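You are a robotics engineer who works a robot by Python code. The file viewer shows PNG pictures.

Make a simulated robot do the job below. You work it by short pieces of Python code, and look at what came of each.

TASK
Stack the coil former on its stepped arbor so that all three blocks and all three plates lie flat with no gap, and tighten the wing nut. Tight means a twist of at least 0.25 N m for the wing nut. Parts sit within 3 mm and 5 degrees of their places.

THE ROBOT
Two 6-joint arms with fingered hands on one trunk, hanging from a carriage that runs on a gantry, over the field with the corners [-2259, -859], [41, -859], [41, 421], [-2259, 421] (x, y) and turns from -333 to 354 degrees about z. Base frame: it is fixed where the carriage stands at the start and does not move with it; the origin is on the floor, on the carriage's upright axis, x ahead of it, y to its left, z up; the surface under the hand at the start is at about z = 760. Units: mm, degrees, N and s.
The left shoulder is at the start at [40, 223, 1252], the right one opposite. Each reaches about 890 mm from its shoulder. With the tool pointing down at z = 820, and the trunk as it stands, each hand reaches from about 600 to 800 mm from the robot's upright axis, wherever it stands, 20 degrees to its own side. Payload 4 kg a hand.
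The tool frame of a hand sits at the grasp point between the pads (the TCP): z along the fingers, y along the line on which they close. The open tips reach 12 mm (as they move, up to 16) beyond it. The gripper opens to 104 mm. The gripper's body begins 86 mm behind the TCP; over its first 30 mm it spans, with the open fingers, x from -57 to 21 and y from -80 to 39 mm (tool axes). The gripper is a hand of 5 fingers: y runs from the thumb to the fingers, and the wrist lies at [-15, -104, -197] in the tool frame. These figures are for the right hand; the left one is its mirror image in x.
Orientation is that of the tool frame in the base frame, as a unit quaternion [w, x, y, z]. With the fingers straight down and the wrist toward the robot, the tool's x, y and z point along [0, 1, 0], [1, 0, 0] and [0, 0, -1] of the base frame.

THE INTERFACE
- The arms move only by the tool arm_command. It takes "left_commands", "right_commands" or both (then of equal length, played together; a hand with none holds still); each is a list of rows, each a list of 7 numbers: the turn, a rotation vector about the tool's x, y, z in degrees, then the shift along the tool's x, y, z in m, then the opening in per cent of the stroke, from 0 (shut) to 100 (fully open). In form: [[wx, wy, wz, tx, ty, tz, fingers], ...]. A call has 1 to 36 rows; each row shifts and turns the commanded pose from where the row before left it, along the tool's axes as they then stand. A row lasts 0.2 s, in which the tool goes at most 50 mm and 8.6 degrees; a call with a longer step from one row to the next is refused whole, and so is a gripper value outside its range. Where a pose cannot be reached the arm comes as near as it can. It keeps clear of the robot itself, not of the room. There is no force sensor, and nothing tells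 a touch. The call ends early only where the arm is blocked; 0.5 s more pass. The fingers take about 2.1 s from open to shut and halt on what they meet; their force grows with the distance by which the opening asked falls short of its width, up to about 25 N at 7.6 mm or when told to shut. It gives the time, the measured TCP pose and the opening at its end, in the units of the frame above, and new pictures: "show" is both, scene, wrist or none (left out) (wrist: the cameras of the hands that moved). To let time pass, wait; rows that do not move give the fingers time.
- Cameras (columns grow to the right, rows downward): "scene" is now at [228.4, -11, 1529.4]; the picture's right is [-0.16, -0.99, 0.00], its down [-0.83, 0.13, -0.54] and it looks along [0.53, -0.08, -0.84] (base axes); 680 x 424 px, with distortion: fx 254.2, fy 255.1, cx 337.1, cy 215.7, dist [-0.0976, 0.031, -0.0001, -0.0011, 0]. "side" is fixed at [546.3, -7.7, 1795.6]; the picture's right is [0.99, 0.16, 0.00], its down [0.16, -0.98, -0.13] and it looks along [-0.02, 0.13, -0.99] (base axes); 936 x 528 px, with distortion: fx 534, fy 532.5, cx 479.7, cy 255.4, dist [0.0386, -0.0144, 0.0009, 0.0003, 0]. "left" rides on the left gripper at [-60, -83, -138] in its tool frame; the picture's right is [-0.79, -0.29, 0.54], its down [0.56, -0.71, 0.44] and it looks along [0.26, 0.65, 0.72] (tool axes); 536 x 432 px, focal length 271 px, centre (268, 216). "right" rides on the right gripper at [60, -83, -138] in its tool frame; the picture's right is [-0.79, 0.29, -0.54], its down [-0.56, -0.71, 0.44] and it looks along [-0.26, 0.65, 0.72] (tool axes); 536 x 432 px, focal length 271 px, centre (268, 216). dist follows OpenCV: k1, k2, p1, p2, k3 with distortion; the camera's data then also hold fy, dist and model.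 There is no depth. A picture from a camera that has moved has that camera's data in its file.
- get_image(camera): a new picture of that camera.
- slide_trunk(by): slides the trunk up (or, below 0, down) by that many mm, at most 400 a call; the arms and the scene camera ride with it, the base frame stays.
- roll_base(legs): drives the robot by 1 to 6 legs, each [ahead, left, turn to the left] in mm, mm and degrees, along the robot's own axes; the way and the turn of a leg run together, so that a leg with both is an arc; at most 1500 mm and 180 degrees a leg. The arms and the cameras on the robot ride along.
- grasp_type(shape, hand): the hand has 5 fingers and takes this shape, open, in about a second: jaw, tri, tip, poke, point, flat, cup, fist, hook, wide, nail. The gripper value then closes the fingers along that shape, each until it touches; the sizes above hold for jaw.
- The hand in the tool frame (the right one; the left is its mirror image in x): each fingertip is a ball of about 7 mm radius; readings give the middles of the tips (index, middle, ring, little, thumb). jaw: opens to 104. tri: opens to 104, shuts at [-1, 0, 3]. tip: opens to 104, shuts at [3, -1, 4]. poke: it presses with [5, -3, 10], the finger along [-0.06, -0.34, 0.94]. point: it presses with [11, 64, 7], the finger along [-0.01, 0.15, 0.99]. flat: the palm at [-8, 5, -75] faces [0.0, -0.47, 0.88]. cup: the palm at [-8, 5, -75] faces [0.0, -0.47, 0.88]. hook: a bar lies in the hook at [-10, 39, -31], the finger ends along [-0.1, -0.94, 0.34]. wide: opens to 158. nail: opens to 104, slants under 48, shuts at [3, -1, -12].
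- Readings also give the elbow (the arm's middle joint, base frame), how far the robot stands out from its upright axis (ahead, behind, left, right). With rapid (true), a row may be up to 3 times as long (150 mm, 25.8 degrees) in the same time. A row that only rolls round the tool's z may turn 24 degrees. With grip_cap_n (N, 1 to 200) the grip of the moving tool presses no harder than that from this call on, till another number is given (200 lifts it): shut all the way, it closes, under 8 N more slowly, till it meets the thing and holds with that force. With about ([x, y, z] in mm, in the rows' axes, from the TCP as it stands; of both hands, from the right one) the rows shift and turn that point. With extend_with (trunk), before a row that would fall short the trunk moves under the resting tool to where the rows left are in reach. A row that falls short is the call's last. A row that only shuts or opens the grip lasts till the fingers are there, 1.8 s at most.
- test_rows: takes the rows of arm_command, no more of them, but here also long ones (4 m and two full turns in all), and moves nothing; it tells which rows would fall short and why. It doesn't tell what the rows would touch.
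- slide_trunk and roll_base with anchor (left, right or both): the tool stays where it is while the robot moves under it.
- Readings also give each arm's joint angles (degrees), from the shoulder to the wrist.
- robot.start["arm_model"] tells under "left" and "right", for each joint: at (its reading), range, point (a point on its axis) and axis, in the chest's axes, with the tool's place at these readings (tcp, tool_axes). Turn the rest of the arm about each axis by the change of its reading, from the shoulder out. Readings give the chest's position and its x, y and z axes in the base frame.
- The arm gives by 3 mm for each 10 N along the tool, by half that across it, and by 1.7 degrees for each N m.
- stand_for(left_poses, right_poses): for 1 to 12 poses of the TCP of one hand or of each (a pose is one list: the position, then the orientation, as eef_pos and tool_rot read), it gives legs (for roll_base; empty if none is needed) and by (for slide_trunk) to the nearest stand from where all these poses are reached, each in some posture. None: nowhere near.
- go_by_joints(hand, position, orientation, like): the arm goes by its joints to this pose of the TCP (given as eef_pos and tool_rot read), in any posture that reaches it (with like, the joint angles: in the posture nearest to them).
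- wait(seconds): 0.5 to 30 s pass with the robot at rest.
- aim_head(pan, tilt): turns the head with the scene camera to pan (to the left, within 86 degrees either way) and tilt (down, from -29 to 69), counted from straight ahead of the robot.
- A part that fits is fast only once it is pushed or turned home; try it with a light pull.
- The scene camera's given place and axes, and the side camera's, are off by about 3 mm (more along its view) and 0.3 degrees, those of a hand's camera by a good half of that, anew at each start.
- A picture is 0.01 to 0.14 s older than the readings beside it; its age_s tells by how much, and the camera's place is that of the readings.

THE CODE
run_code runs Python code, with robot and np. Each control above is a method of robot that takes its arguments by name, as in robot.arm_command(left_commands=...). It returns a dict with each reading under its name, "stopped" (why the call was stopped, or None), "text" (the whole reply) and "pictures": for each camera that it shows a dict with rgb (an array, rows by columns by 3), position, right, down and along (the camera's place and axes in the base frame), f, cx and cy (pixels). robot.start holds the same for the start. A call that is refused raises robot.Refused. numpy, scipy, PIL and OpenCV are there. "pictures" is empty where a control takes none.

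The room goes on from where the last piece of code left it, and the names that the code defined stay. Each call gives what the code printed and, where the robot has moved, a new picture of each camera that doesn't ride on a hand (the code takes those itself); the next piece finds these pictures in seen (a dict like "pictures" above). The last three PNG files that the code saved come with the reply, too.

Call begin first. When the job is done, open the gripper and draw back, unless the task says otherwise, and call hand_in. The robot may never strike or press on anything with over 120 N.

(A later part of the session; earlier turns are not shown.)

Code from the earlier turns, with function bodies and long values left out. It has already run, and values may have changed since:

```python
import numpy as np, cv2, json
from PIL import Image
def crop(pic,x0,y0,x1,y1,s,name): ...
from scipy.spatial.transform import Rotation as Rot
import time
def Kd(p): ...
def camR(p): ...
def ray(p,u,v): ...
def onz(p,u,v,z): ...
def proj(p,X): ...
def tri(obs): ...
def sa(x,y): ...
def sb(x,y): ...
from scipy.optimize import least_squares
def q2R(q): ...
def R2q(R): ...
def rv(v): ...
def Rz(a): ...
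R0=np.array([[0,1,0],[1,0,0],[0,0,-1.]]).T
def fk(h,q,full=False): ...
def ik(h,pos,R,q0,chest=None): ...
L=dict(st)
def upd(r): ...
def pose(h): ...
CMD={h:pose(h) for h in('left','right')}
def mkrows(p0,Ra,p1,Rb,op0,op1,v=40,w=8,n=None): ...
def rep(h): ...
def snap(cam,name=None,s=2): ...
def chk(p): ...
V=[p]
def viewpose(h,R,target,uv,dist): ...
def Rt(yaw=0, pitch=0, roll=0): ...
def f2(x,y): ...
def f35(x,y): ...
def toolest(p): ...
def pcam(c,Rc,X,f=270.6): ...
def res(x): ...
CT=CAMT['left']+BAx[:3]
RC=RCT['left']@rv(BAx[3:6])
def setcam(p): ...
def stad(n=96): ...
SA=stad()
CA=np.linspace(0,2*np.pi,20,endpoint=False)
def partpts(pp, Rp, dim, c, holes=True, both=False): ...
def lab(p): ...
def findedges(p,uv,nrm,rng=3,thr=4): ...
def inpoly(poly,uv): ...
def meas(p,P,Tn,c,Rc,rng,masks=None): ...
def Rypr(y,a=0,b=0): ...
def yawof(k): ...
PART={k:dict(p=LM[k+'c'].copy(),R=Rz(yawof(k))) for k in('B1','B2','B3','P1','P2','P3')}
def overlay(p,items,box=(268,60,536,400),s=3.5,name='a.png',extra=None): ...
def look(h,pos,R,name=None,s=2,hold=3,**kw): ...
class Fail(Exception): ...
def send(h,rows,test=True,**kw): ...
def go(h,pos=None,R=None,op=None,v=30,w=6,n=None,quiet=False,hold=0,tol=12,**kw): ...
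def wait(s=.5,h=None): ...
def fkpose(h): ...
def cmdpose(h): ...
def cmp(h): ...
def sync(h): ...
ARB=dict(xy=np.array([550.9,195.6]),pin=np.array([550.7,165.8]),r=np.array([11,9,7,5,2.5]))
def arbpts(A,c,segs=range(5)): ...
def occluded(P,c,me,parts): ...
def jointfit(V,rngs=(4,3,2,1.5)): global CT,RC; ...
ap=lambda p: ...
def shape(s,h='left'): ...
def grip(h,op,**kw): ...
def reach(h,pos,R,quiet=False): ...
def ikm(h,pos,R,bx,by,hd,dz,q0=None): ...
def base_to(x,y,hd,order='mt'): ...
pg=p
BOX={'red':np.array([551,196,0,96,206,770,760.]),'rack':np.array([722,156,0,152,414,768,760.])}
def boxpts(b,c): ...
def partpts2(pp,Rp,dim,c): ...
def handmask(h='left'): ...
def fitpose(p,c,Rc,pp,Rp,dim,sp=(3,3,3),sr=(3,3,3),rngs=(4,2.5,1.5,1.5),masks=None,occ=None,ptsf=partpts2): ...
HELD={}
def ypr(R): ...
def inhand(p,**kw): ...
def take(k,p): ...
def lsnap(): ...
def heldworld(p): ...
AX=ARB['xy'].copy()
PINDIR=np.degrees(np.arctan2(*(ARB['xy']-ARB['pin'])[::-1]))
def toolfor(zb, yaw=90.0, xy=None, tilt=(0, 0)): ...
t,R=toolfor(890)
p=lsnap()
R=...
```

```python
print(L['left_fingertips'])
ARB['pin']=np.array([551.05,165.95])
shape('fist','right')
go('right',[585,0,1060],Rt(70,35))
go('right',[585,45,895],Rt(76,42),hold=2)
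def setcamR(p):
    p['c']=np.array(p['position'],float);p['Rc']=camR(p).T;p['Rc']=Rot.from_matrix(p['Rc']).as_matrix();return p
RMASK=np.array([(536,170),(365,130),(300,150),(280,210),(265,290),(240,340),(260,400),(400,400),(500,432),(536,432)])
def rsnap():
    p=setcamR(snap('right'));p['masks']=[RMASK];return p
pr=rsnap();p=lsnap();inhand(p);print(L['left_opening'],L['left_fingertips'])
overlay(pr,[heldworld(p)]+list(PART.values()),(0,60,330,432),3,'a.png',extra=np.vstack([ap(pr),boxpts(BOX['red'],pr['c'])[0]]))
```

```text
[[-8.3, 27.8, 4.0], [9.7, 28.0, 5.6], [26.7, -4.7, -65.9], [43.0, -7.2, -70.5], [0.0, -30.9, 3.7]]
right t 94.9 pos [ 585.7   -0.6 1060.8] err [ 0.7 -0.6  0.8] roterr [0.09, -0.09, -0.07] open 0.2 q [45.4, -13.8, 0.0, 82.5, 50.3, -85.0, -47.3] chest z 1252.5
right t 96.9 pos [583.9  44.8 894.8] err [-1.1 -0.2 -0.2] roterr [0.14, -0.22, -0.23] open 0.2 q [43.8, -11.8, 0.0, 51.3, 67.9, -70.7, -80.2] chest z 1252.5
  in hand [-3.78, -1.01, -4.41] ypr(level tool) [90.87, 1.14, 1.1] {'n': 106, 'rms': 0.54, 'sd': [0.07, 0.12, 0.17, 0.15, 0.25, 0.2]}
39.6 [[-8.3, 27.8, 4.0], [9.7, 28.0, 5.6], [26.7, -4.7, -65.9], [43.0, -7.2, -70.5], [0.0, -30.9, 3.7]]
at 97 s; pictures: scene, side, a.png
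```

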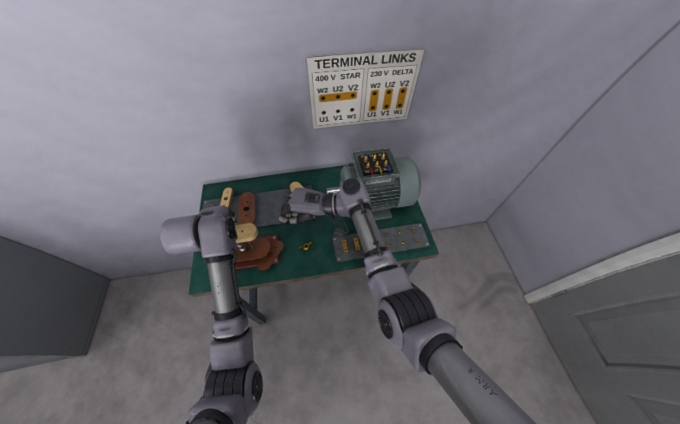

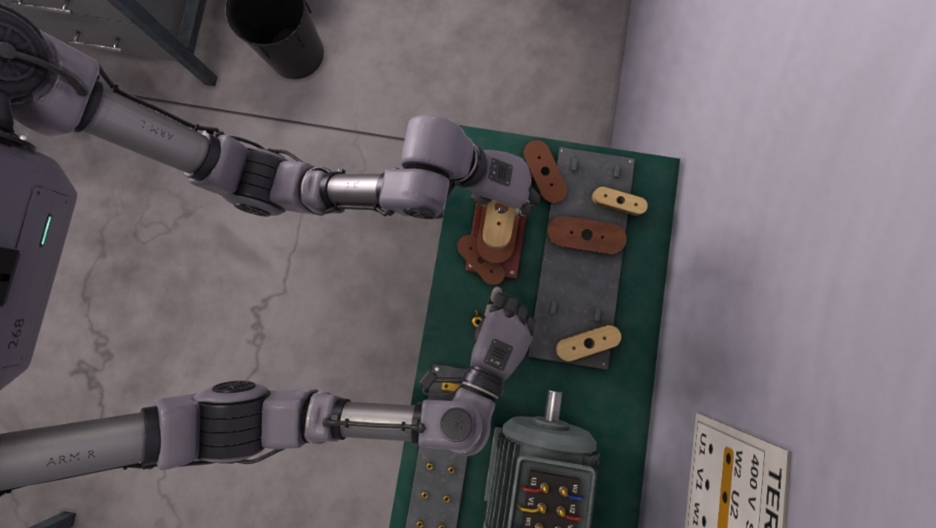

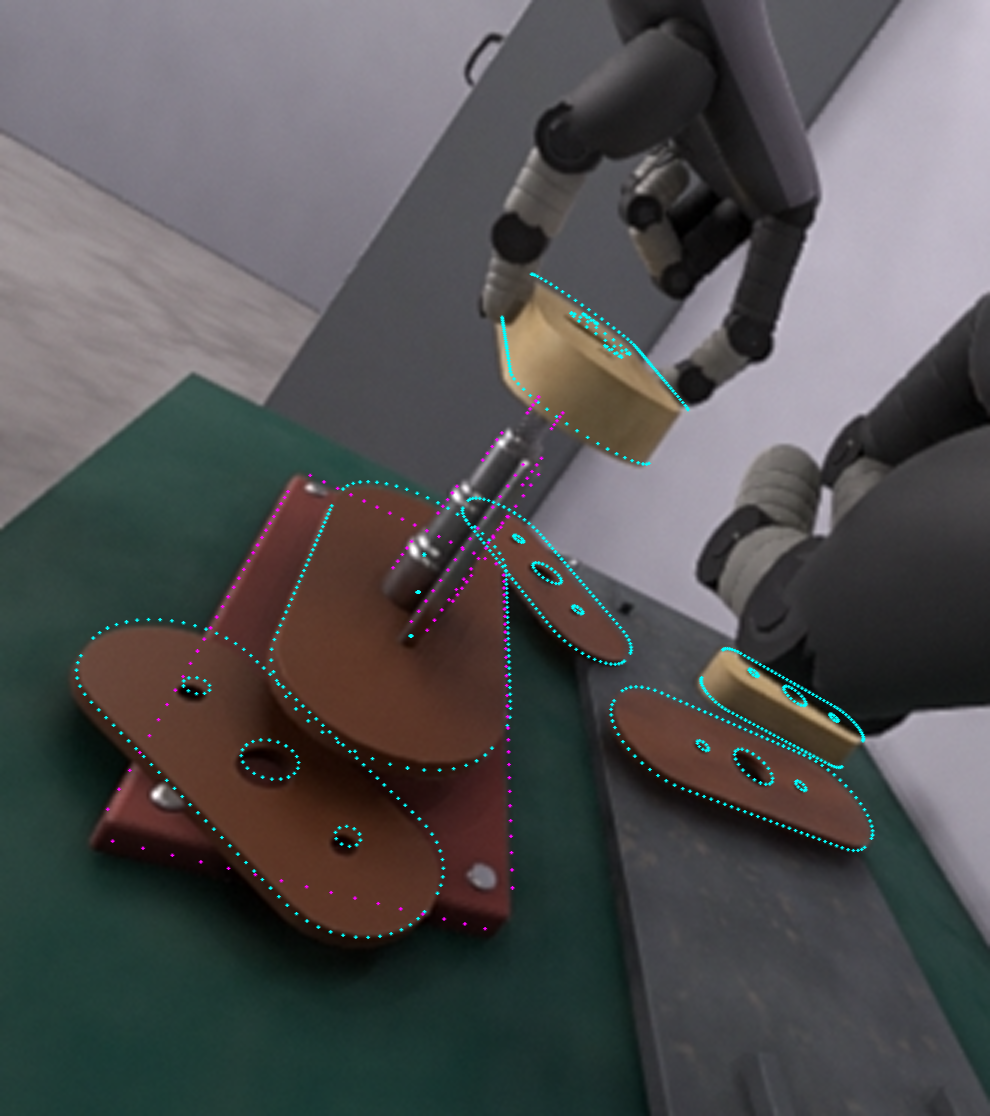

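```python
RMASK=np.array([(536,130),(330,150),(300,175),(277,200),(262,205),(245,210),(228,245),(243,272),(275,305),(300,310),(400,400),(500,432),(536,432)])
def statics(c,held=None):
    parts=dict(PART)
    if held is not None: parts['H']=held
    Ps=[];Ts=[]
    for k in list(PART)+['A']+list(BOX):
        if k=='A':
            P,T=arbpts(ARB,c)
        elif k in BOX: P,T=boxpts(BOX[k],c)
        else:
            d=PART[k];el=(c-d['p'])[2]/np.linalg.norm(c-d['p'])
            P,T=partpts(d['p'],d['R'],d['dim'],c,holes=(k!='F' and el>.45 and not d.get('placed')))
        ok=~occluded(P,c,k,parts)
        if k=='rack': ok&=np.hypot(*(P[:,:2]-AX).T)<200
        Ps.append(P[ok]);Ts.append(T[ok])
    return np.vstack(Ps),np.vstack(Ts)
def rob(d): return np.sign(d)*np.sqrt(np.log1p(d*d))
def multifit(pics,H=None,sc=None,rngs=(4,2.5,1.5,1.5),sp=(2,2,2),sr=(2,2,2),verbose=True):
    n=len(pics);x=np.zeros(6*n+6)
    c0=[(p.setdefault('c0',p['c'].copy()),p.setdefault('Rc0',p['Rc'].copy())) for p in pics]
    sc=sc or [((.7,.12) if p['cam']=='left' else (2,.3)) for p in pics]
    def un(x):
        cams=[(c0[i][0]+x[6*i:6*i+3],rv(x[6*i+3:6*i+6])@c0[i][1]) for i in range(n)]
        h=None if H is None else dict(p=H['p']+x[-6:-3],R=rv(x[-3:])@H['R'],dim=H['dim'])
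        return cams,h
    for rng in rngs:
        cams,h=un(x);M=[]
        for p,(c,Rc) in zip(pics,cams):
            P,T=statics(c,h);e,nn,ok=meas(p,P,T,c,Rc,rng);m=[P[ok],e[ok],nn[ok]]
            if h is not None:
                P,T=partpts2(h['p'],h['R'],h['dim'],c);e,nn,ok=meas(p,P,T,c,Rc,rng)
                ok&=~occluded(P,c,'H',PART) if h['p'][2]<880 else True
                if (c-h['p'])[2]/np.linalg.norm(c-h['p'])<.4: ok[96:136]=False
                m+=[(P[ok]-h['p'])@h['R'],e[ok],nn[ok]]
            M.append(m)
        def f(x):
            cams,h=un(x);r=[x[-6:-3]/sp,x[-3:]/sr]
            for i,(m,(c,Rc)) in enumerate(zip(M,cams)):
                r+=[x[6*i:6*i+3]/sc[i][0]*1.5,x[6*i+3:6*i+6]/sc[i][1]*1.5,rob(((pcam(c,Rc,m[0])-m[1])*m[2]).sum(1)/.4)]
                if h is not None and len(m[3]): r.append(rob(((pcam(c,Rc,m[3]@h['R'].T+h['p'])-m[4])*m[5]).sum(1)/.4))
            return np.concatenate(r)
        s=least_squares(f,x,max_nfev=12);x=s.x
    cams,h=un(x)
    for p,(c,Rc) in zip(pics,cams): p['c'],p['Rc']=c,Rc
    if verbose:
        print('  cams',[x[6*i:6*i+6].round(2).tolist() for i in range(n)],'n',[(len(m[0]),len(m[3]) if h else 0) for m in M],'rms',np.sqrt(np.mean(s.fun**2)).round(2))
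        if h is not None: desc(h)
    return h
def desc(h):
    b=h['p']-h['R'][:,2]*h['dim'][2];ax=h['R'][:,0]*np.sign(h['R'][1,0]);ph=b-30*ax;nz=h['R'][:,2]
    print('  bottom z %.2f centre off %s pinhole off %s yaw %.2f lean(x,y) %s'%(b[2],(b[:2]-AX).round(2).tolist(),(ph[:2]-ARB['pin']).round(2).tolist(),np.degrees(np.arctan2(ax[1],ax[0])),np.degrees(nz[:2]).round(2).tolist()))
pr['masks']=[RMASK]
t0=time.time()
h1=multifit([p],heldworld(p))
h=multifit([p,pr],h1,rngs=(5,3,2,1.5,1.5));print(time.time()-t0)
def show2(p,pr,h,name='a.png'):
    a=overlay(p,[h],(215,170,415,370),4,None,extra=statics(p['c'],h)[0])
    b=overlay(pr,[h],(60,130,260,330),4,None,extra=statics(pr['c'],h)[0])
    Image.fromarray(np.hstack([a,b])).save(name)
show2(p,pr,h)
```

```text
cams [[-0.44, -0.11, -0.21, 0.05, -0.04, -0.02]] n [(505, 106)] rms 0.55
  bottom z 888.00 centre off [-0.78, -1.47] pinhole off [-1.06, -1.41] yaw 89.67 lean(x,y) [0.28, 1.7]
  cams [[-0.65, -0.17, -0.39, 0.07, -0.08, -0.02], [-0.43, 1.84, 1.09, 0.1, 0.14, -0.3]] n [(509, 106), (468, 111)] rms 0.62
  bottom z 887.83 centre off [-0.78, -1.53] pinhole off [-1.15, -1.47] yaw 89.51 lean(x,y) [-0.08, 1.98]
1.222064733505249
at 97 s; pictures: a.png
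```

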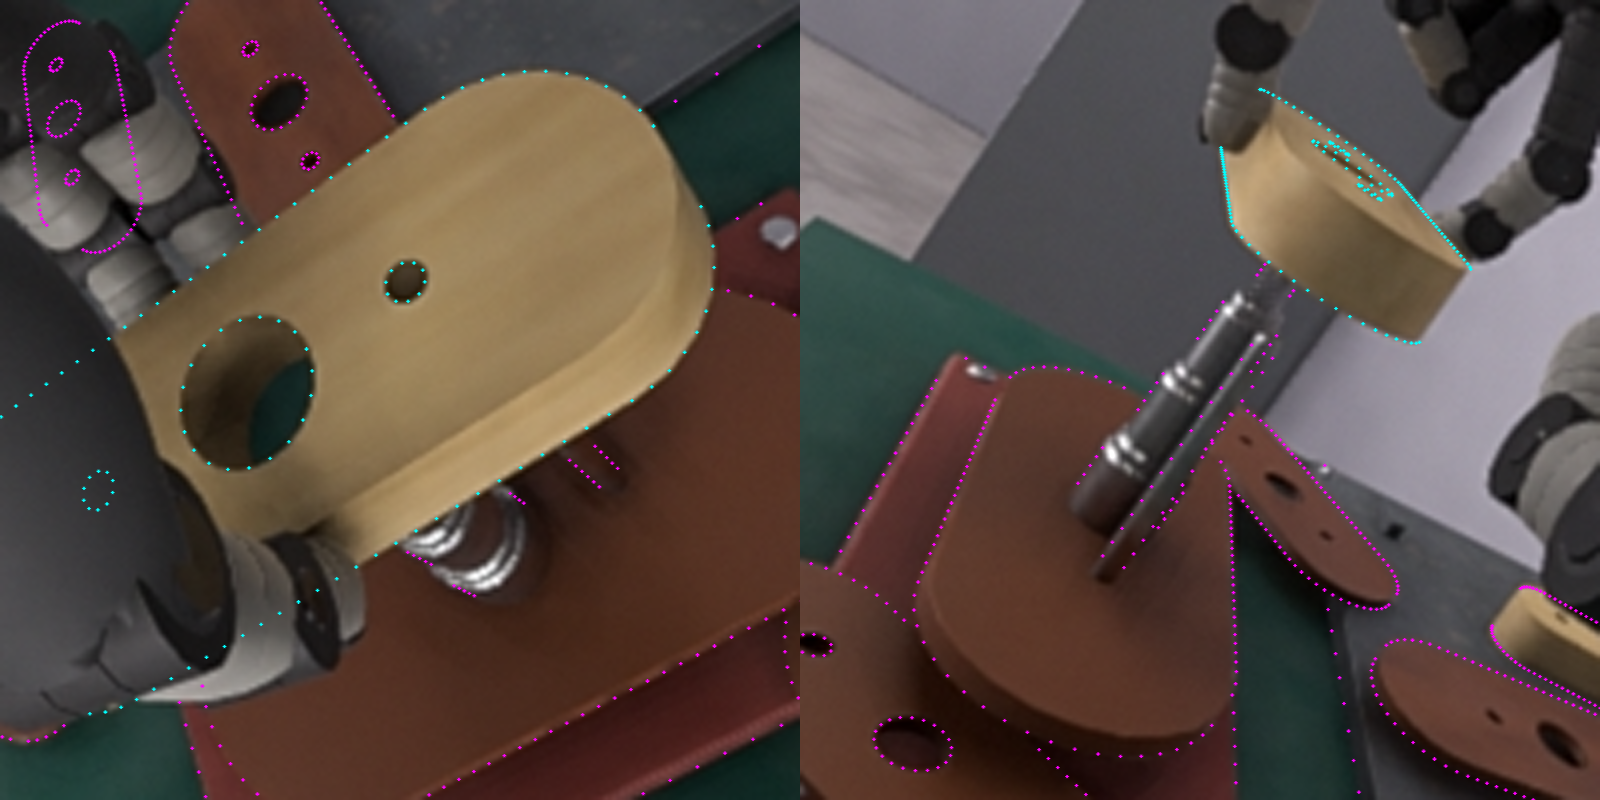

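```python
USE_R=True
def measure(show=None,verbose=False):
    global pL,pR,HW
    pL=lsnap();inhandq(pL);pics=[pL]
    if USE_R:
        pR=rsnap();pics.append(pR)
        if 'RCAM' in globals() and np.linalg.norm(RCAM[2]-pR['c'])<4: pR['c'],pR['Rc']=RCAM[0].copy(),RCAM[1].copy()
    HW=multifit(pics,heldworld(pL),verbose=verbose,sc=[(.7,.12),(.7,.15)][:len(pics)])
    if not verbose: desc(HW)
    if show: show2(pL,pR if USE_R else pL,HW,show)
    return HW
def inhandq(p):
    pp,Rp,info=fitpose(p,CT,RC,HELD['p'],HELD['R'],HELD['dim'],masks=p['masks'])
    HELD['p'],HELD['R']=pp,Rp
    print('  [t %.1f cmd z %.1f read err %s | in hand %s %s rms %.2f open %.1f]'%(L['time'],CMD['left'][0][2],pose('left')[0]-CMD['left'][0],pp,ypr(R0@Rp),info['rms'],L['left_opening']))
RCAM=(pr['c'].copy(),pr['Rc'].copy(),np.array(pr['position']))
def servo(zb,g=1.,gr=None,v=3,off=(0,0),hold=1,yaw=90.,**kw):
    h=HW;gr=g if gr is None else gr
    b=h['p']-h['R'][:,2]*h['dim'][2]
    Rd=Rz(yaw if h['R'][1,0]>0 else yaw-180)
    dR=Rot.from_rotvec(Rot.from_matrix(Rd@h['R'].T).as_rotvec()*gr).as_matrix()
    d=np.array([*(AX+off),zb])-b;d[:2]*=g
    t,R=CMD['left']
    go('left',b+dR@(t-b)+d,dR@R,v=v,w=1.5,hold=hold,quiet=True,**kw)
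HW=h
servo(882);measure()
servo(875,.8);measure()
servo(870,.7);measure()
servo(867.5,.7);measure('a.png')
```

```text
[t 97.9 cmd z 899.2 read err [-0.9 -1.3 -1.3] | in hand [-3.8 -1.  -4.4] [90.9  1.1  1.1] rms 0.56 open 39.6]
  bottom z 881.79 centre off [-0.6, 0.31] pinhole off [-0.76, 0.35] yaw 89.92 lean(x,y) [0.17, -0.12]
  [t 98.9 cmd z 892.4 read err [-1.5 -0.6 -2.1] | in hand [-3.8 -1.1 -4.6] [91.1  0.9  1.1] rms 0.58 open 39.6]
  bottom z 875.13 centre off [-0.17, 0.45] pinhole off [-0.33, 0.49] yaw 89.92 lean(x,y) [0.2, -0.14]
  [t 99.9 cmd z 887.2 read err [ 0.   1.1 -2.5] | in hand [-3.8 -1.1 -4.5] [91.   1.   1.1] rms 0.58 open 39.6]
  bottom z 869.71 centre off [1.29, 1.65] pinhole off [1.37, 1.69] yaw 90.39 lean(x,y) [-0.28, -0.09]
  [t 100.6 cmd z 885.0 read err [-0.9 -0.7 -1.7] | in hand [-4.3 -1.2 -4.5] [92.   0.3  0.8] rms 0.55 open 39.5]
  bottom z 867.61 centre off [-0.46, -1.34] pinhole off [-0.11, -1.29] yaw 90.87 lean(x,y) [-0.51, -0.33]
at 101 s; pictures: scene, side, a.png
```

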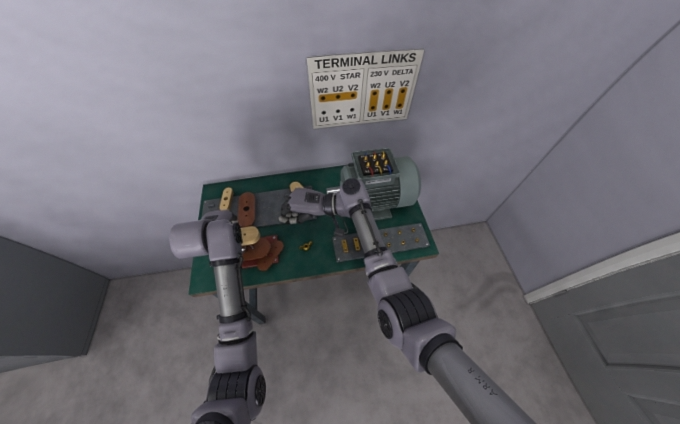

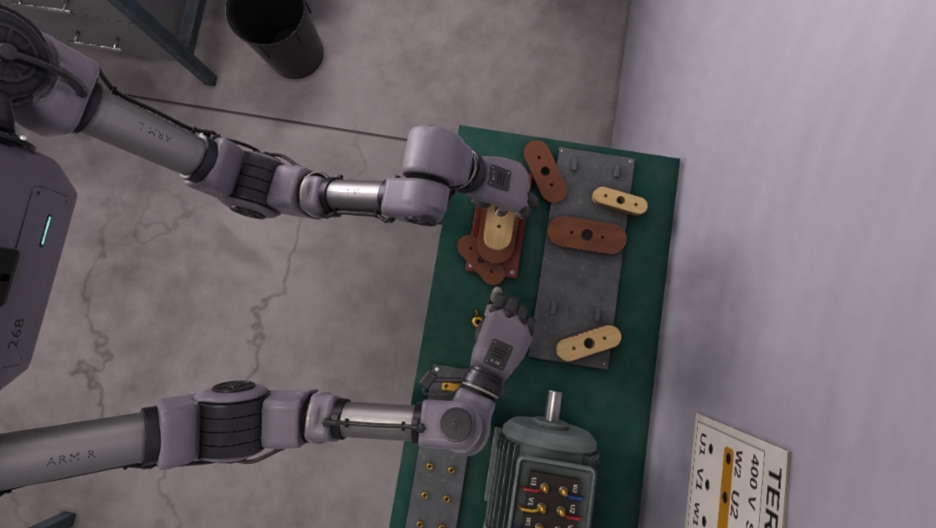

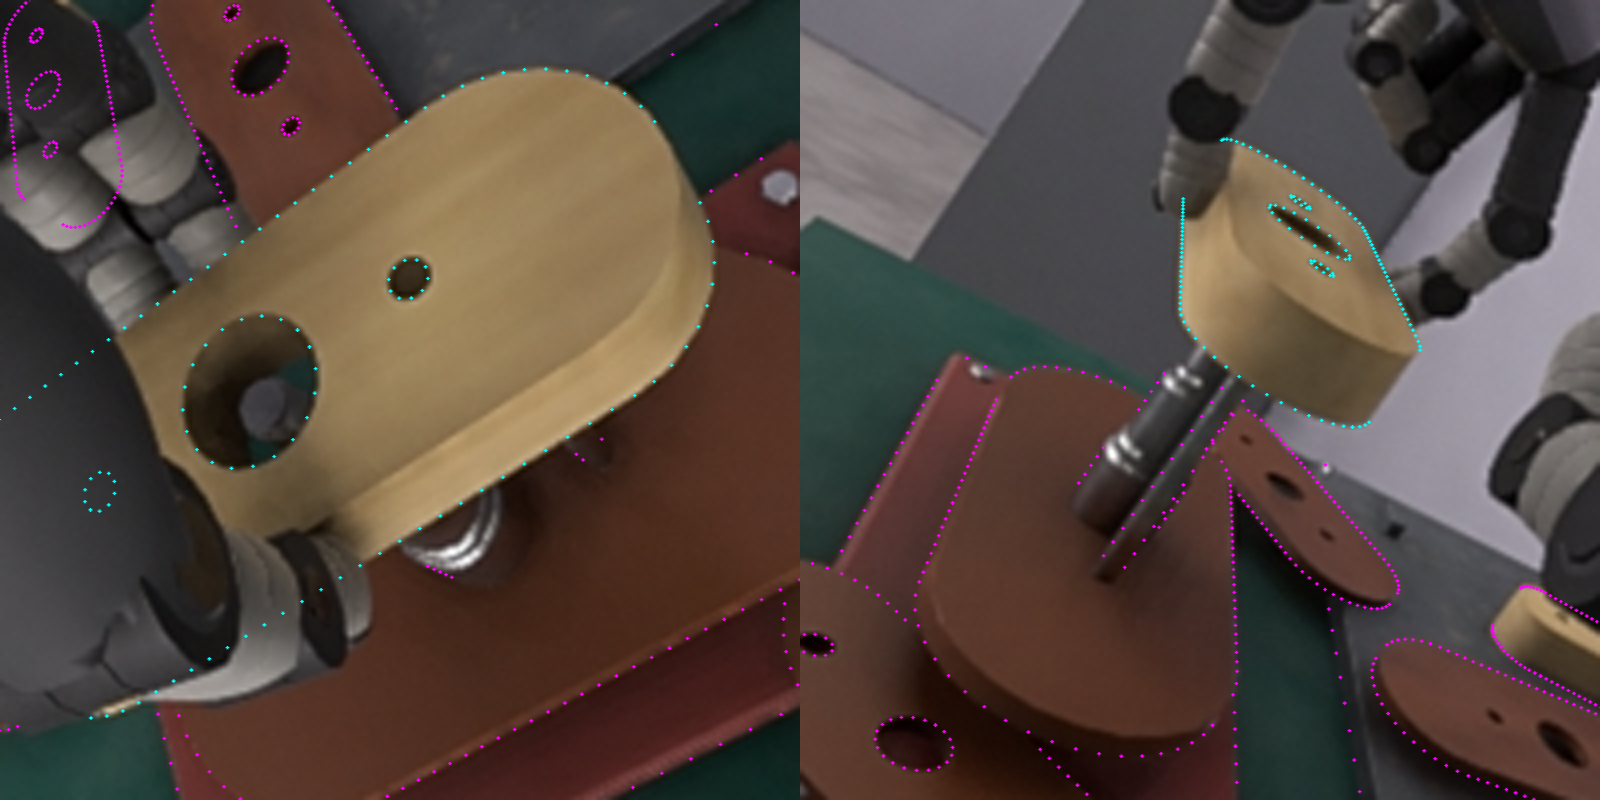

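```python
def nudge(d,v=3,hold=1,dyaw=0,**kw):
    t,R=CMD['left'];go('left',t+np.array(d,float),Rz(dyaw)@R,v=v,hold=hold,quiet=True,**kw)
measure()
for d in([0,0,5],[0,0,0],[0,.7,0],[0,.7,0],[0,0,-1],[0,0,-1],[0,0,-1]):
    nudge(d);print(d,L['left_joint angles']);measure()
```

```text
[t 100.6 cmd z 885.0 read err [-0.9 -0.7 -1.7] | in hand [-4.3 -1.2 -4.5] [91.9  0.3  0.8] rms 0.54 open 39.5]
  bottom z 867.61 centre off [-0.44, -1.34] pinhole off [-0.11, -1.29] yaw 90.85 lean(x,y) [-0.51, -0.33]
[0, 0, 5] [26.4, -5.4, 0.0, 93.0, -6.0, -81.3, -0.9]
  [t 101.4 cmd z 890.0 read err [-0.4  1.   1. ] | in hand [-4.4 -1.3 -4.6] [92.1  0.1  0.8] rms 0.56 open 39.5]
  bottom z 873.56 centre off [-0.37, -1.0] pinhole off [0.02, -0.95] yaw 90.95 lean(x,y) [-0.53, -0.35]
[0, 0, 0] [26.4, -5.4, 0.0, 92.9, -6.0, -81.3, -0.9]
  [t 101.9 cmd z 890.0 read err [-0.4  1.   0.8] | in hand [-4.4 -1.3 -4.7] [92.2 -0.   0.8] rms 0.55 open 39.5]
  bottom z 873.47 centre off [-0.34, -1.21] pinhole off [0.03, -1.16] yaw 90.92 lean(x,y) [-0.45, -0.38]
[0, 0.7, 0] [26.4, -5.3, 0.0, 92.9, -5.9, -81.2, -0.9]
  [t 102.4 cmd z 890.0 read err [-0.4  0.1 -0.7] | in hand [-4.  -1.2 -4.6] [91.4  0.3  1. ] rms 0.61 open 39.7]
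  bottom z 873.30 centre off [-0.25, -0.31] pinhole off [-0.25, -0.27] yaw 90.21 lean(x,y) [-0.38, -0.18]
[0, 0.7, 0] [26.4, -5.3, 0.0, 92.9, -5.9, -81.2, -0.9]
  [t 102.9 cmd z 890.0 read err [-0.4 -0.6 -0.8] | in hand [-4.  -1.2 -4.6] [91.4  0.4  1. ] rms 0.61 open 39.7]
  bottom z 873.12 centre off [-0.34, 0.15] pinhole off [-0.32, 0.2] yaw 90.26 lean(x,y) [-0.32, -0.2]
[0, 0, -1] [26.3, -5.3, 0.0, 92.8, -5.9, -81.0, -0.9]
  [t 103.4 cmd z 889.0 read err [-0.4 -0.6 -1.6] | in hand [-4.  -1.2 -4.6] [91.4  0.3  1. ] rms 0.60 open 39.7]
  bottom z 872.17 centre off [-0.2, 0.14] pinhole off [-0.17, 0.18] yaw 90.28 lean(x,y) [-0.39, -0.21]
[0, 0, -1] [26.3, -5.3, 0.0, 92.8, -5.9, -81.0, -0.8]
  [t 103.9 cmd z 888.0 read err [-0.5 -0.5 -0.8] | in hand [-4.  -1.2 -4.6] [91.3  0.5  1. ] rms 0.57 open 39.7]
  bottom z 871.58 centre off [-0.4, 0.07] pinhole off [-0.39, 0.12] yaw 90.24 lean(x,y) [-0.34, -0.17]
[0, 0, -1] [26.2, -5.3, 0.0, 92.7, -5.9, -80.8, -0.8]
  [t 104.5 cmd z 887.0 read err [-1.2 -1.8 -0.9] | in hand [-4.  -1.2 -4.6] [91.3  0.4  1. ] rms 0.56 open 39.7]
  bottom z 870.35 centre off [-0.51, -0.11] pinhole off [-0.52, -0.07] yaw 90.19 lean(x,y) [-0.37, -0.17]
at 105 s; pictures: scene, side
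```

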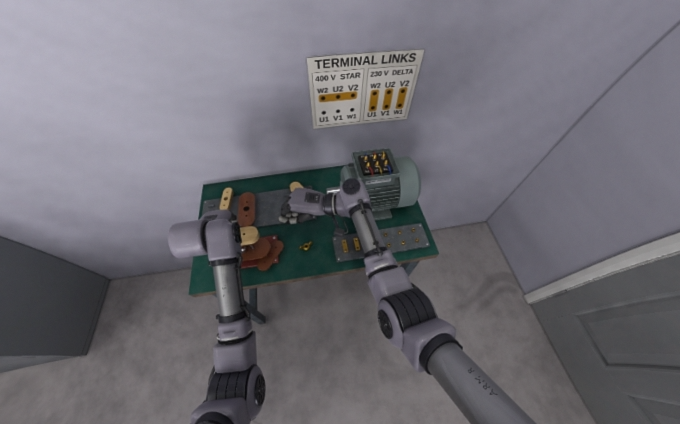

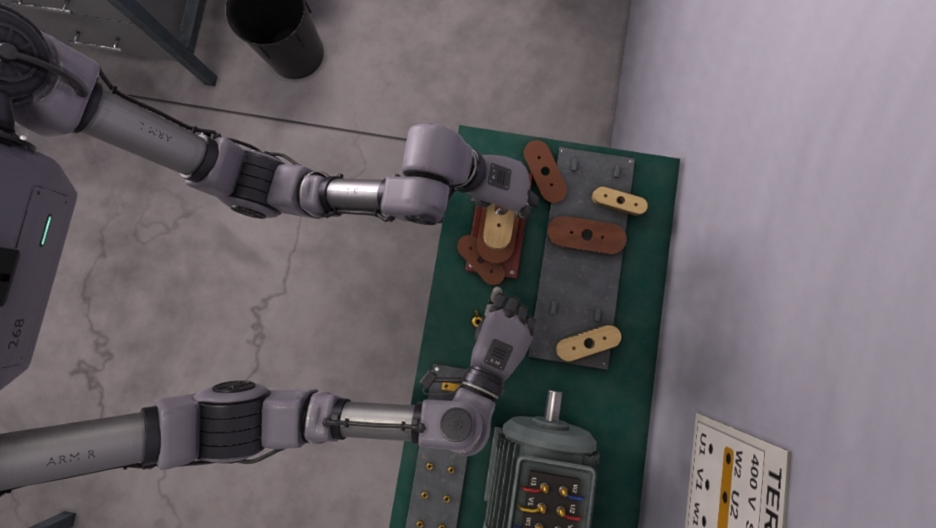

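```python
def offs():
    h=HW;b=h['p']-h['R'][:,2]*h['dim'][2];ax=h['R'][:,0]*np.sign(h['R'][1,0]);ph=b-30*ax
    return b[2],b[:2]-AX,ph[:2]-ARB['pin']
def creep(dz,g=.6,which='pin',mx=.8):
    z,c,ph=offs();e=ph if which=='pin' else c if which=='c' else (ph+c)/2
    d=np.clip(-g*e,-mx,mx);nudge([*d,dz],v=1.5);measure()
for i in range(7): creep(-1.3)
show2(pL,pR,HW)
```

```text
[t 105.1 cmd z 885.7 read err [-2.   0.7 -0.4] | in hand [-4.  -1.2 -4.6] [91.3  0.4  1. ] rms 0.58 open 39.7]
  bottom z 869.65 centre off [-0.44, 1.03] pinhole off [-0.47, 1.07] yaw 90.16 lean(x,y) [-0.34, -0.19]
  [t 105.7 cmd z 884.4 read err [-2.1 -1.  -0.8] | in hand [-4.  -1.2 -4.6] [91.3  0.4  1. ] rms 0.57 open 39.7]
  bottom z 868.13 centre off [-0.81, -0.71] pinhole off [-0.84, -0.67] yaw 90.16 lean(x,y) [-0.32, -0.16]
  [t 106.2 cmd z 883.1 read err [ 0.4 -1.1 -1.5] | in hand [-4.  -1.2 -4.6] [91.3  0.4  1. ] rms 0.56 open 39.7]
  bottom z 866.01 centre off [0.69, 0.22] pinhole off [0.69, 0.26] yaw 90.21 lean(x,y) [-0.36, -0.16]
  [t 106.7 cmd z 881.8 read err [ 0.8 -0.9 -0.2] | in hand [-3.9 -1.2 -4.6] [91.2  0.6  1.1] rms 0.57 open 39.7]
  bottom z 865.97 centre off [0.79, 0.35] pinhole off [0.77, 0.39] yaw 90.19 lean(x,y) [-0.33, 0.08]
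  [t 107.3 cmd z 880.5 read err [-1.3 -1.4 -0.3] | in hand [-3.9 -1.2 -4.5] [91.1  0.5  1. ] rms 0.55 open 39.7]
  bottom z 864.07 centre off [-0.19, -0.19] pinhole off [-0.3, -0.15] yaw 90.01 lean(x,y) [-0.3, -0.03]
  [t 108.0 cmd z 879.2 read err [-0.4 -2.   1.6] | in hand [-3.9 -1.1 -4.5] [91.   0.4  1. ] rms 0.57 open 39.7]
  bottom z 863.66 centre off [0.4, -0.44] pinhole off [0.26, -0.39] yaw 89.96 lean(x,y) [-0.28, -0.27]
  [t 108.6 cmd z 877.9 read err [-1.5 -1.1 -0.1] | in hand [-3.9 -1.2 -4.5] [91.2  0.5  1. ] rms 0.59 open 39.7]
  bottom z 861.73 centre off [-0.44, -0.43] pinhole off [-0.58, -0.38] yaw 89.97 lean(x,y) [-0.3, -0.05]
at 109 s; pictures: scene, side, a.png
```

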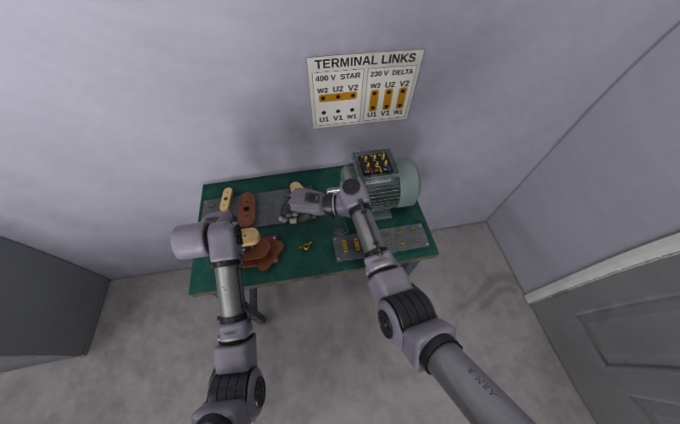

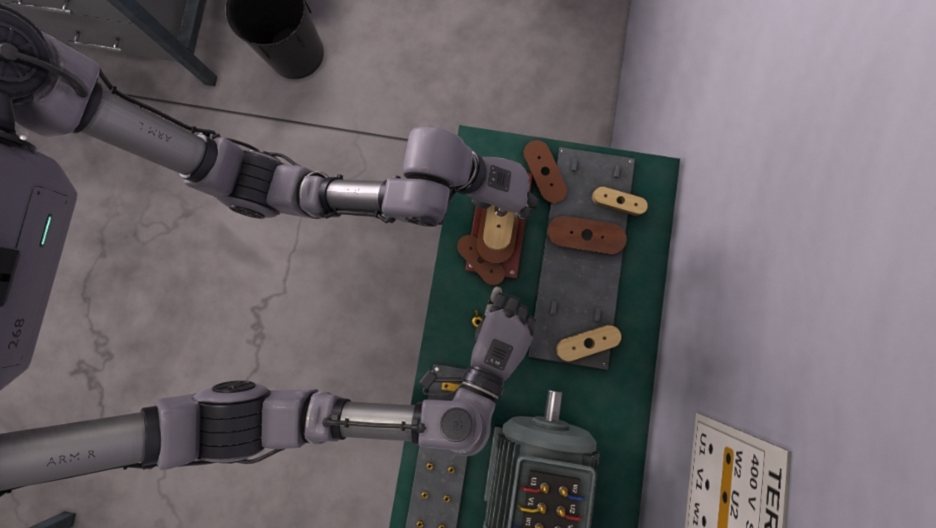

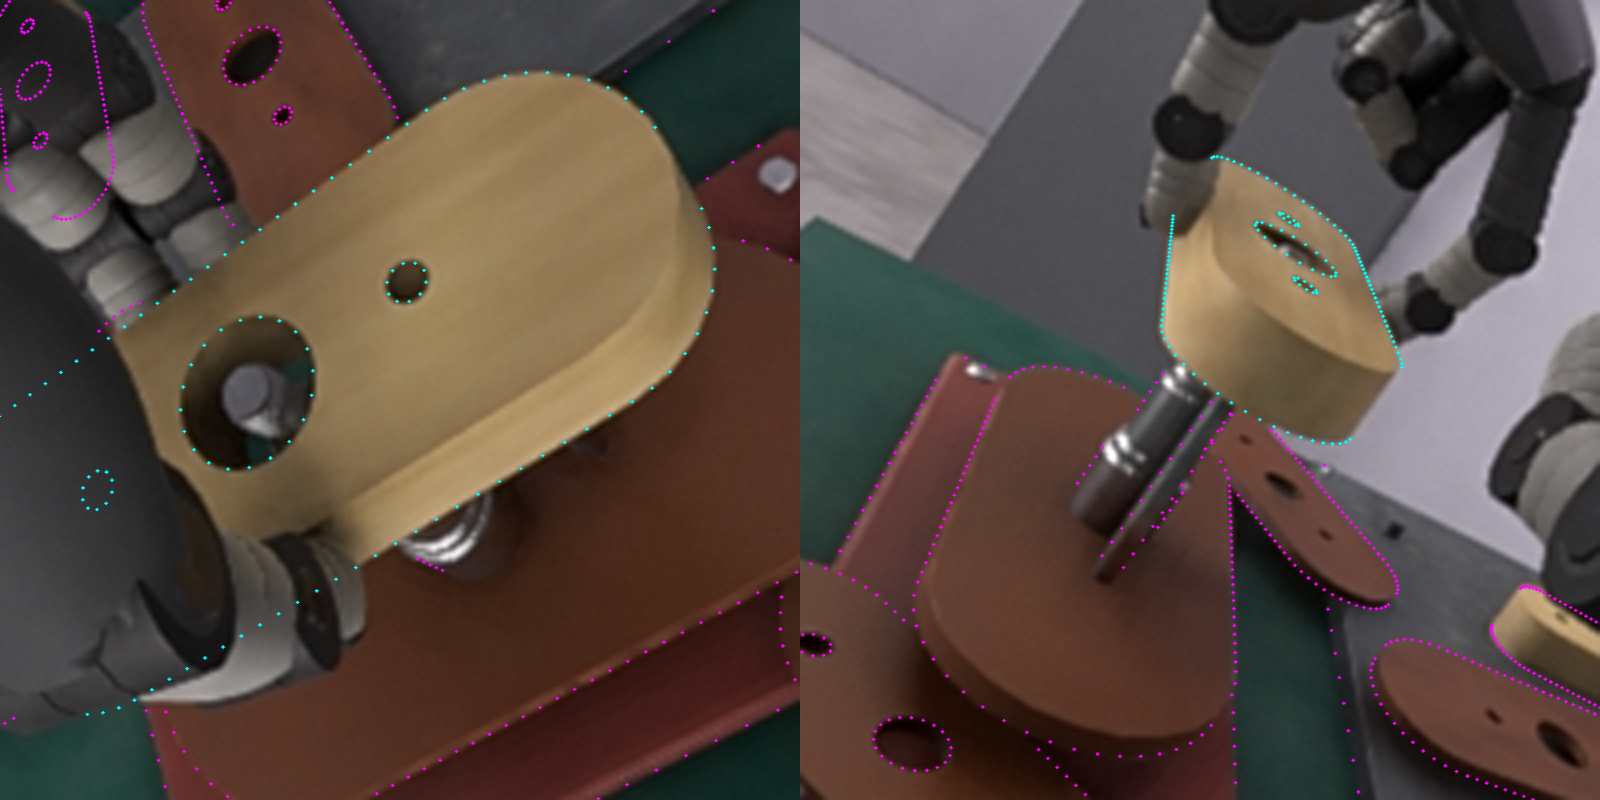

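```python
def lean(): return np.degrees(np.linalg.norm(HW['R'][:2,2]))
def descend(zend,step,g=.3,lag=2.5,mlean=1.8):
    k0=CMD['left'][0][2]-offs()[0]
    while offs()[0]>zend+.7:
        z,c,ph=offs();d=np.clip(-g*(c+ph)/2,-.6,.6)
        nudge([*d,-min(step,z-zend)],v=2.5);measure()
        if abs(CMD['left'][0][2]-offs()[0]-k0)>lag or lean()>mlean: print('HALT');return False
    return True
descend(819,6)
show2(pL,pR,HW)
```

```text
[t 109.5 cmd z 871.9 read err [-1.3  0.6 -0.5] | in hand [-3.9 -1.1 -4.5] [91.1  0.6  1. ] rms 0.57 open 39.7]
  bottom z 855.29 centre off [-0.18, 0.38] pinhole off [-0.32, 0.42] yaw 89.95 lean(x,y) [-0.31, -0.05]
  [t 110.7 cmd z 865.9 read err [-0.8 -0.1 -1.8] | in hand [-3.8 -1.2 -4.5] [90.6  0.7  1.2] rms 0.65 open 39.6]
  bottom z 848.86 centre off [0.92, 0.21] pinhole off [0.47, 0.26] yaw 89.35 lean(x,y) [-0.04, 0.3]
  [t 112.0 cmd z 859.9 read err [-0.6  0.7 -1. ] | in hand [-3.9 -1.1 -4.3] [90.8  0.8  1. ] rms 0.67 open 39.6]
  bottom z 843.10 centre off [0.34, 0.73] pinhole off [0.11, 0.78] yaw 89.79 lean(x,y) [-0.09, -0.03]
  [t 113.1 cmd z 853.9 read err [-0.7  0.1  0.4] | in hand [-3.9 -1.1 -4.4] [91.   0.7  1. ] rms 0.69 open 39.6]
  bottom z 837.60 centre off [0.37, 0.71] pinhole off [0.23, 0.75] yaw 89.95 lean(x,y) [-0.14, 0.01]
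  [t 114.0 cmd z 847.9 read err [-0.6  0.5 -0. ] | in hand [-3.9 -1.2 -4.5] [91.1  0.5  1.1] rms 0.72 open 39.6]
  bottom z 831.52 centre off [0.36, 0.46] pinhole off [0.19, 0.51] yaw 89.89 lean(x,y) [-0.17, -0.03]
  [t 115.1 cmd z 841.9 read err [-1.3  0.5 -1.1] | in hand [-3.8 -1.2 -4.6] [91.   1.1  1.2] rms 0.72 open 39.6]
  bottom z 825.59 centre off [-0.4, 0.59] pinhole off [-0.58, 0.64] yaw 89.87 lean(x,y) [-0.08, 0.13]
  [t 116.0 cmd z 835.9 read err [-1.1 -0.2 -0.2] | in hand [-4.1 -1.1 -4.5] [91.1 -0.2  0.9] rms 0.77 open 39.9]
  bottom z 819.43 centre off [-0.34, 0.09] pinhole off [-0.48, 0.14] yaw 89.95 lean(x,y) [-0.26, -0.89]
at 116 s; pictures: scene, side, a.png
```

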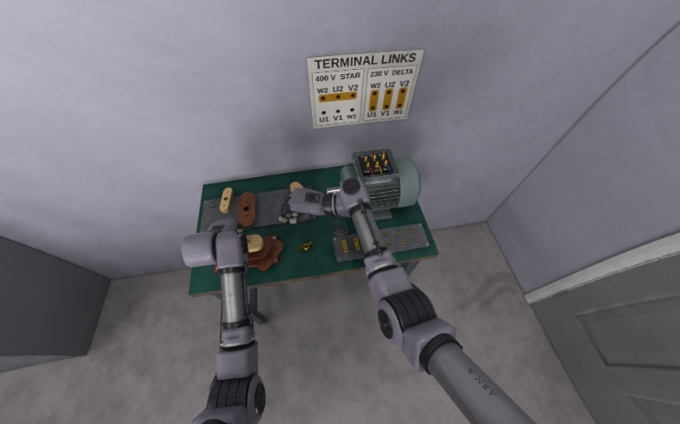

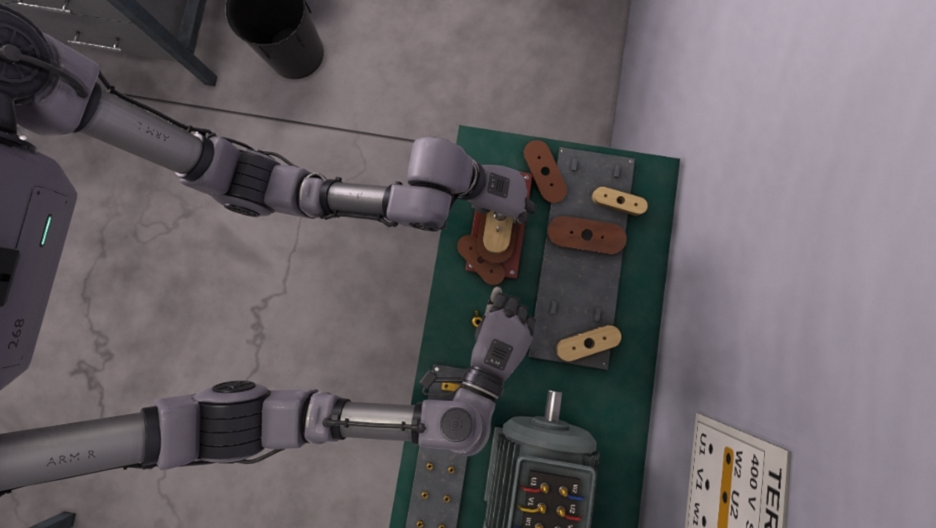

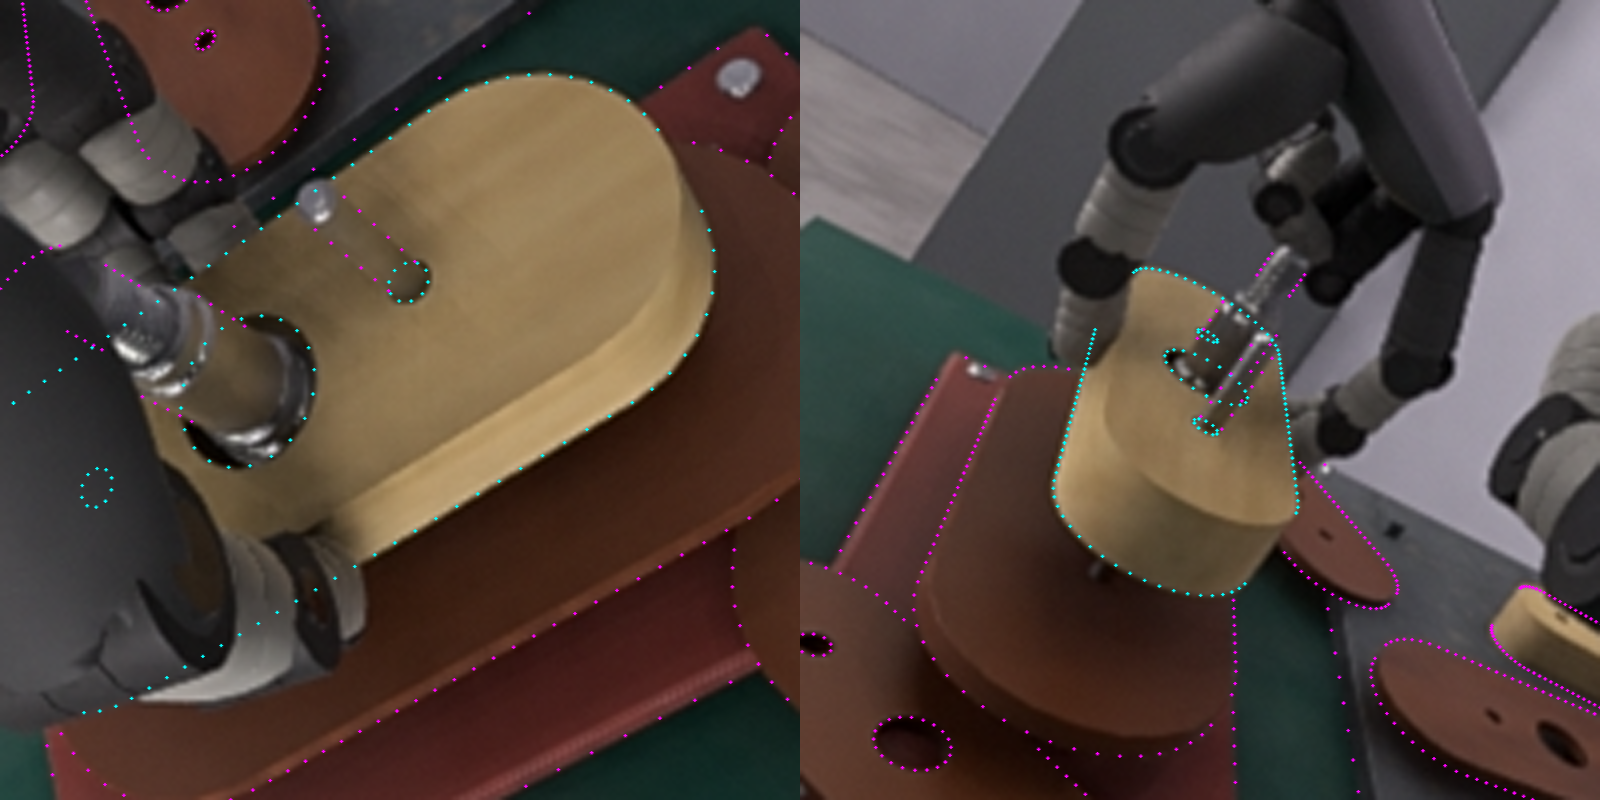

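```python
ok=descend(808,2,g=.3,mlean=2.2)
if ok: ok=descend(793,4,g=.2,mlean=2.2)
show2(pL,pR,HW)
```

```text
[t 116.6 cmd z 833.9 read err [-0.6  0.1 -0.6] | in hand [-4.1 -1.  -4.4] [91.1 -0.2  0.9] rms 0.75 open 40.0]
  bottom z 817.39 centre off [-0.36, 0.28] pinhole off [-0.52, 0.33] yaw 89.91 lean(x,y) [-0.21, -0.85]
  [t 117.2 cmd z 831.9 read err [-1.5  0.9  0.1] | in hand [-4.  -1.1 -4.4] [91.1  0.   0.9] rms 0.71 open 40.0]
  bottom z 815.53 centre off [-0.36, 0.64] pinhole off [-0.56, 0.68] yaw 89.83 lean(x,y) [-0.27, -0.44]
  [t 117.7 cmd z 829.9 read err [-1.3  0.9  1.2] | in hand [-4.  -1.2 -4.7] [91.  -0.3  1. ] rms 0.72 open 40.0]
  bottom z 814.47 centre off [0.55, -0.12] pinhole off [0.36, -0.07] yaw 89.86 lean(x,y) [-0.25, -0.96]
  [t 118.2 cmd z 827.9 read err [ 0.  -0.3  0.3] | in hand [-4.  -1.2 -4.6] [91.1 -0.   0.9] rms 0.73 open 40.0]
  bottom z 812.04 centre off [0.46, -0.32] pinhole off [0.28, -0.28] yaw 89.87 lean(x,y) [-0.3, -0.63]
  [t 118.8 cmd z 825.9 read err [-1.  -0.7 -0.8] | in hand [-4.  -1.2 -4.6] [91.1 -0.1  0.9] rms 0.73 open 40.0]
  bottom z 809.99 centre off [0.26, -0.29] pinhole off [0.12, -0.24] yaw 89.94 lean(x,y) [-0.29, -0.74]
  [t 119.3 cmd z 823.9 read err [-0.2 -0.4 -0. ] | in hand [-4.  -1.2 -4.6] [91.2 -0.3  0.9] rms 0.72 open 40.0]
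  bottom z 807.67 centre off [0.12, -0.27] pinhole off [-0.01, -0.22] yaw 89.97 lean(x,y) [-0.28, -0.85]
  [t 120.1 cmd z 819.9 read err [-1.6 -0.9  1. ] | in hand [-4.  -1.3 -4.7] [91.1 -0.3  0.9] rms 0.73 open 40.0]
  bottom z 804.10 centre off [0.39, -0.27] pinhole off [0.22, -0.23] yaw 89.91 lean(x,y) [-0.25, -0.83]
  [t 120.8 cmd z 815.9 read err [-0.5  0.3 -0.6] | in hand [-4.  -1.2 -4.4] [91.2  0.4  0.9] rms 0.71 open 40.0]
  bottom z 799.93 centre off [0.42, 0.44] pinhole off [0.3, 0.48] yaw 89.98 lean(x,y) [-0.26, -0.27]
  [t 121.6 cmd z 811.9 read err [-1.5  0.7 -0.7] | in hand [-4.1 -1.3 -4.9] [91.3  0.4  1. ] rms 0.72 open 40.0]
  bottom z 795.81 centre off [0.42, 0.47] pinhole off [0.36, 0.51] yaw 90.09 lean(x,y) [-0.3, -0.05]
  [t 122.7 cmd z 809.1 read err [-0.   0.6 -0.6] | in hand [-3.8 -1.2 -4.8] [91.2  0.7  1.1] rms 0.70 open 40.0]
  bottom z 792.52 centre off [0.39, 0.48] pinhole off [0.31, 0.52] yaw 90.07 lean(x,y) [-0.24, 0.02]
at 123 s; pictures: scene, side, a.png
```

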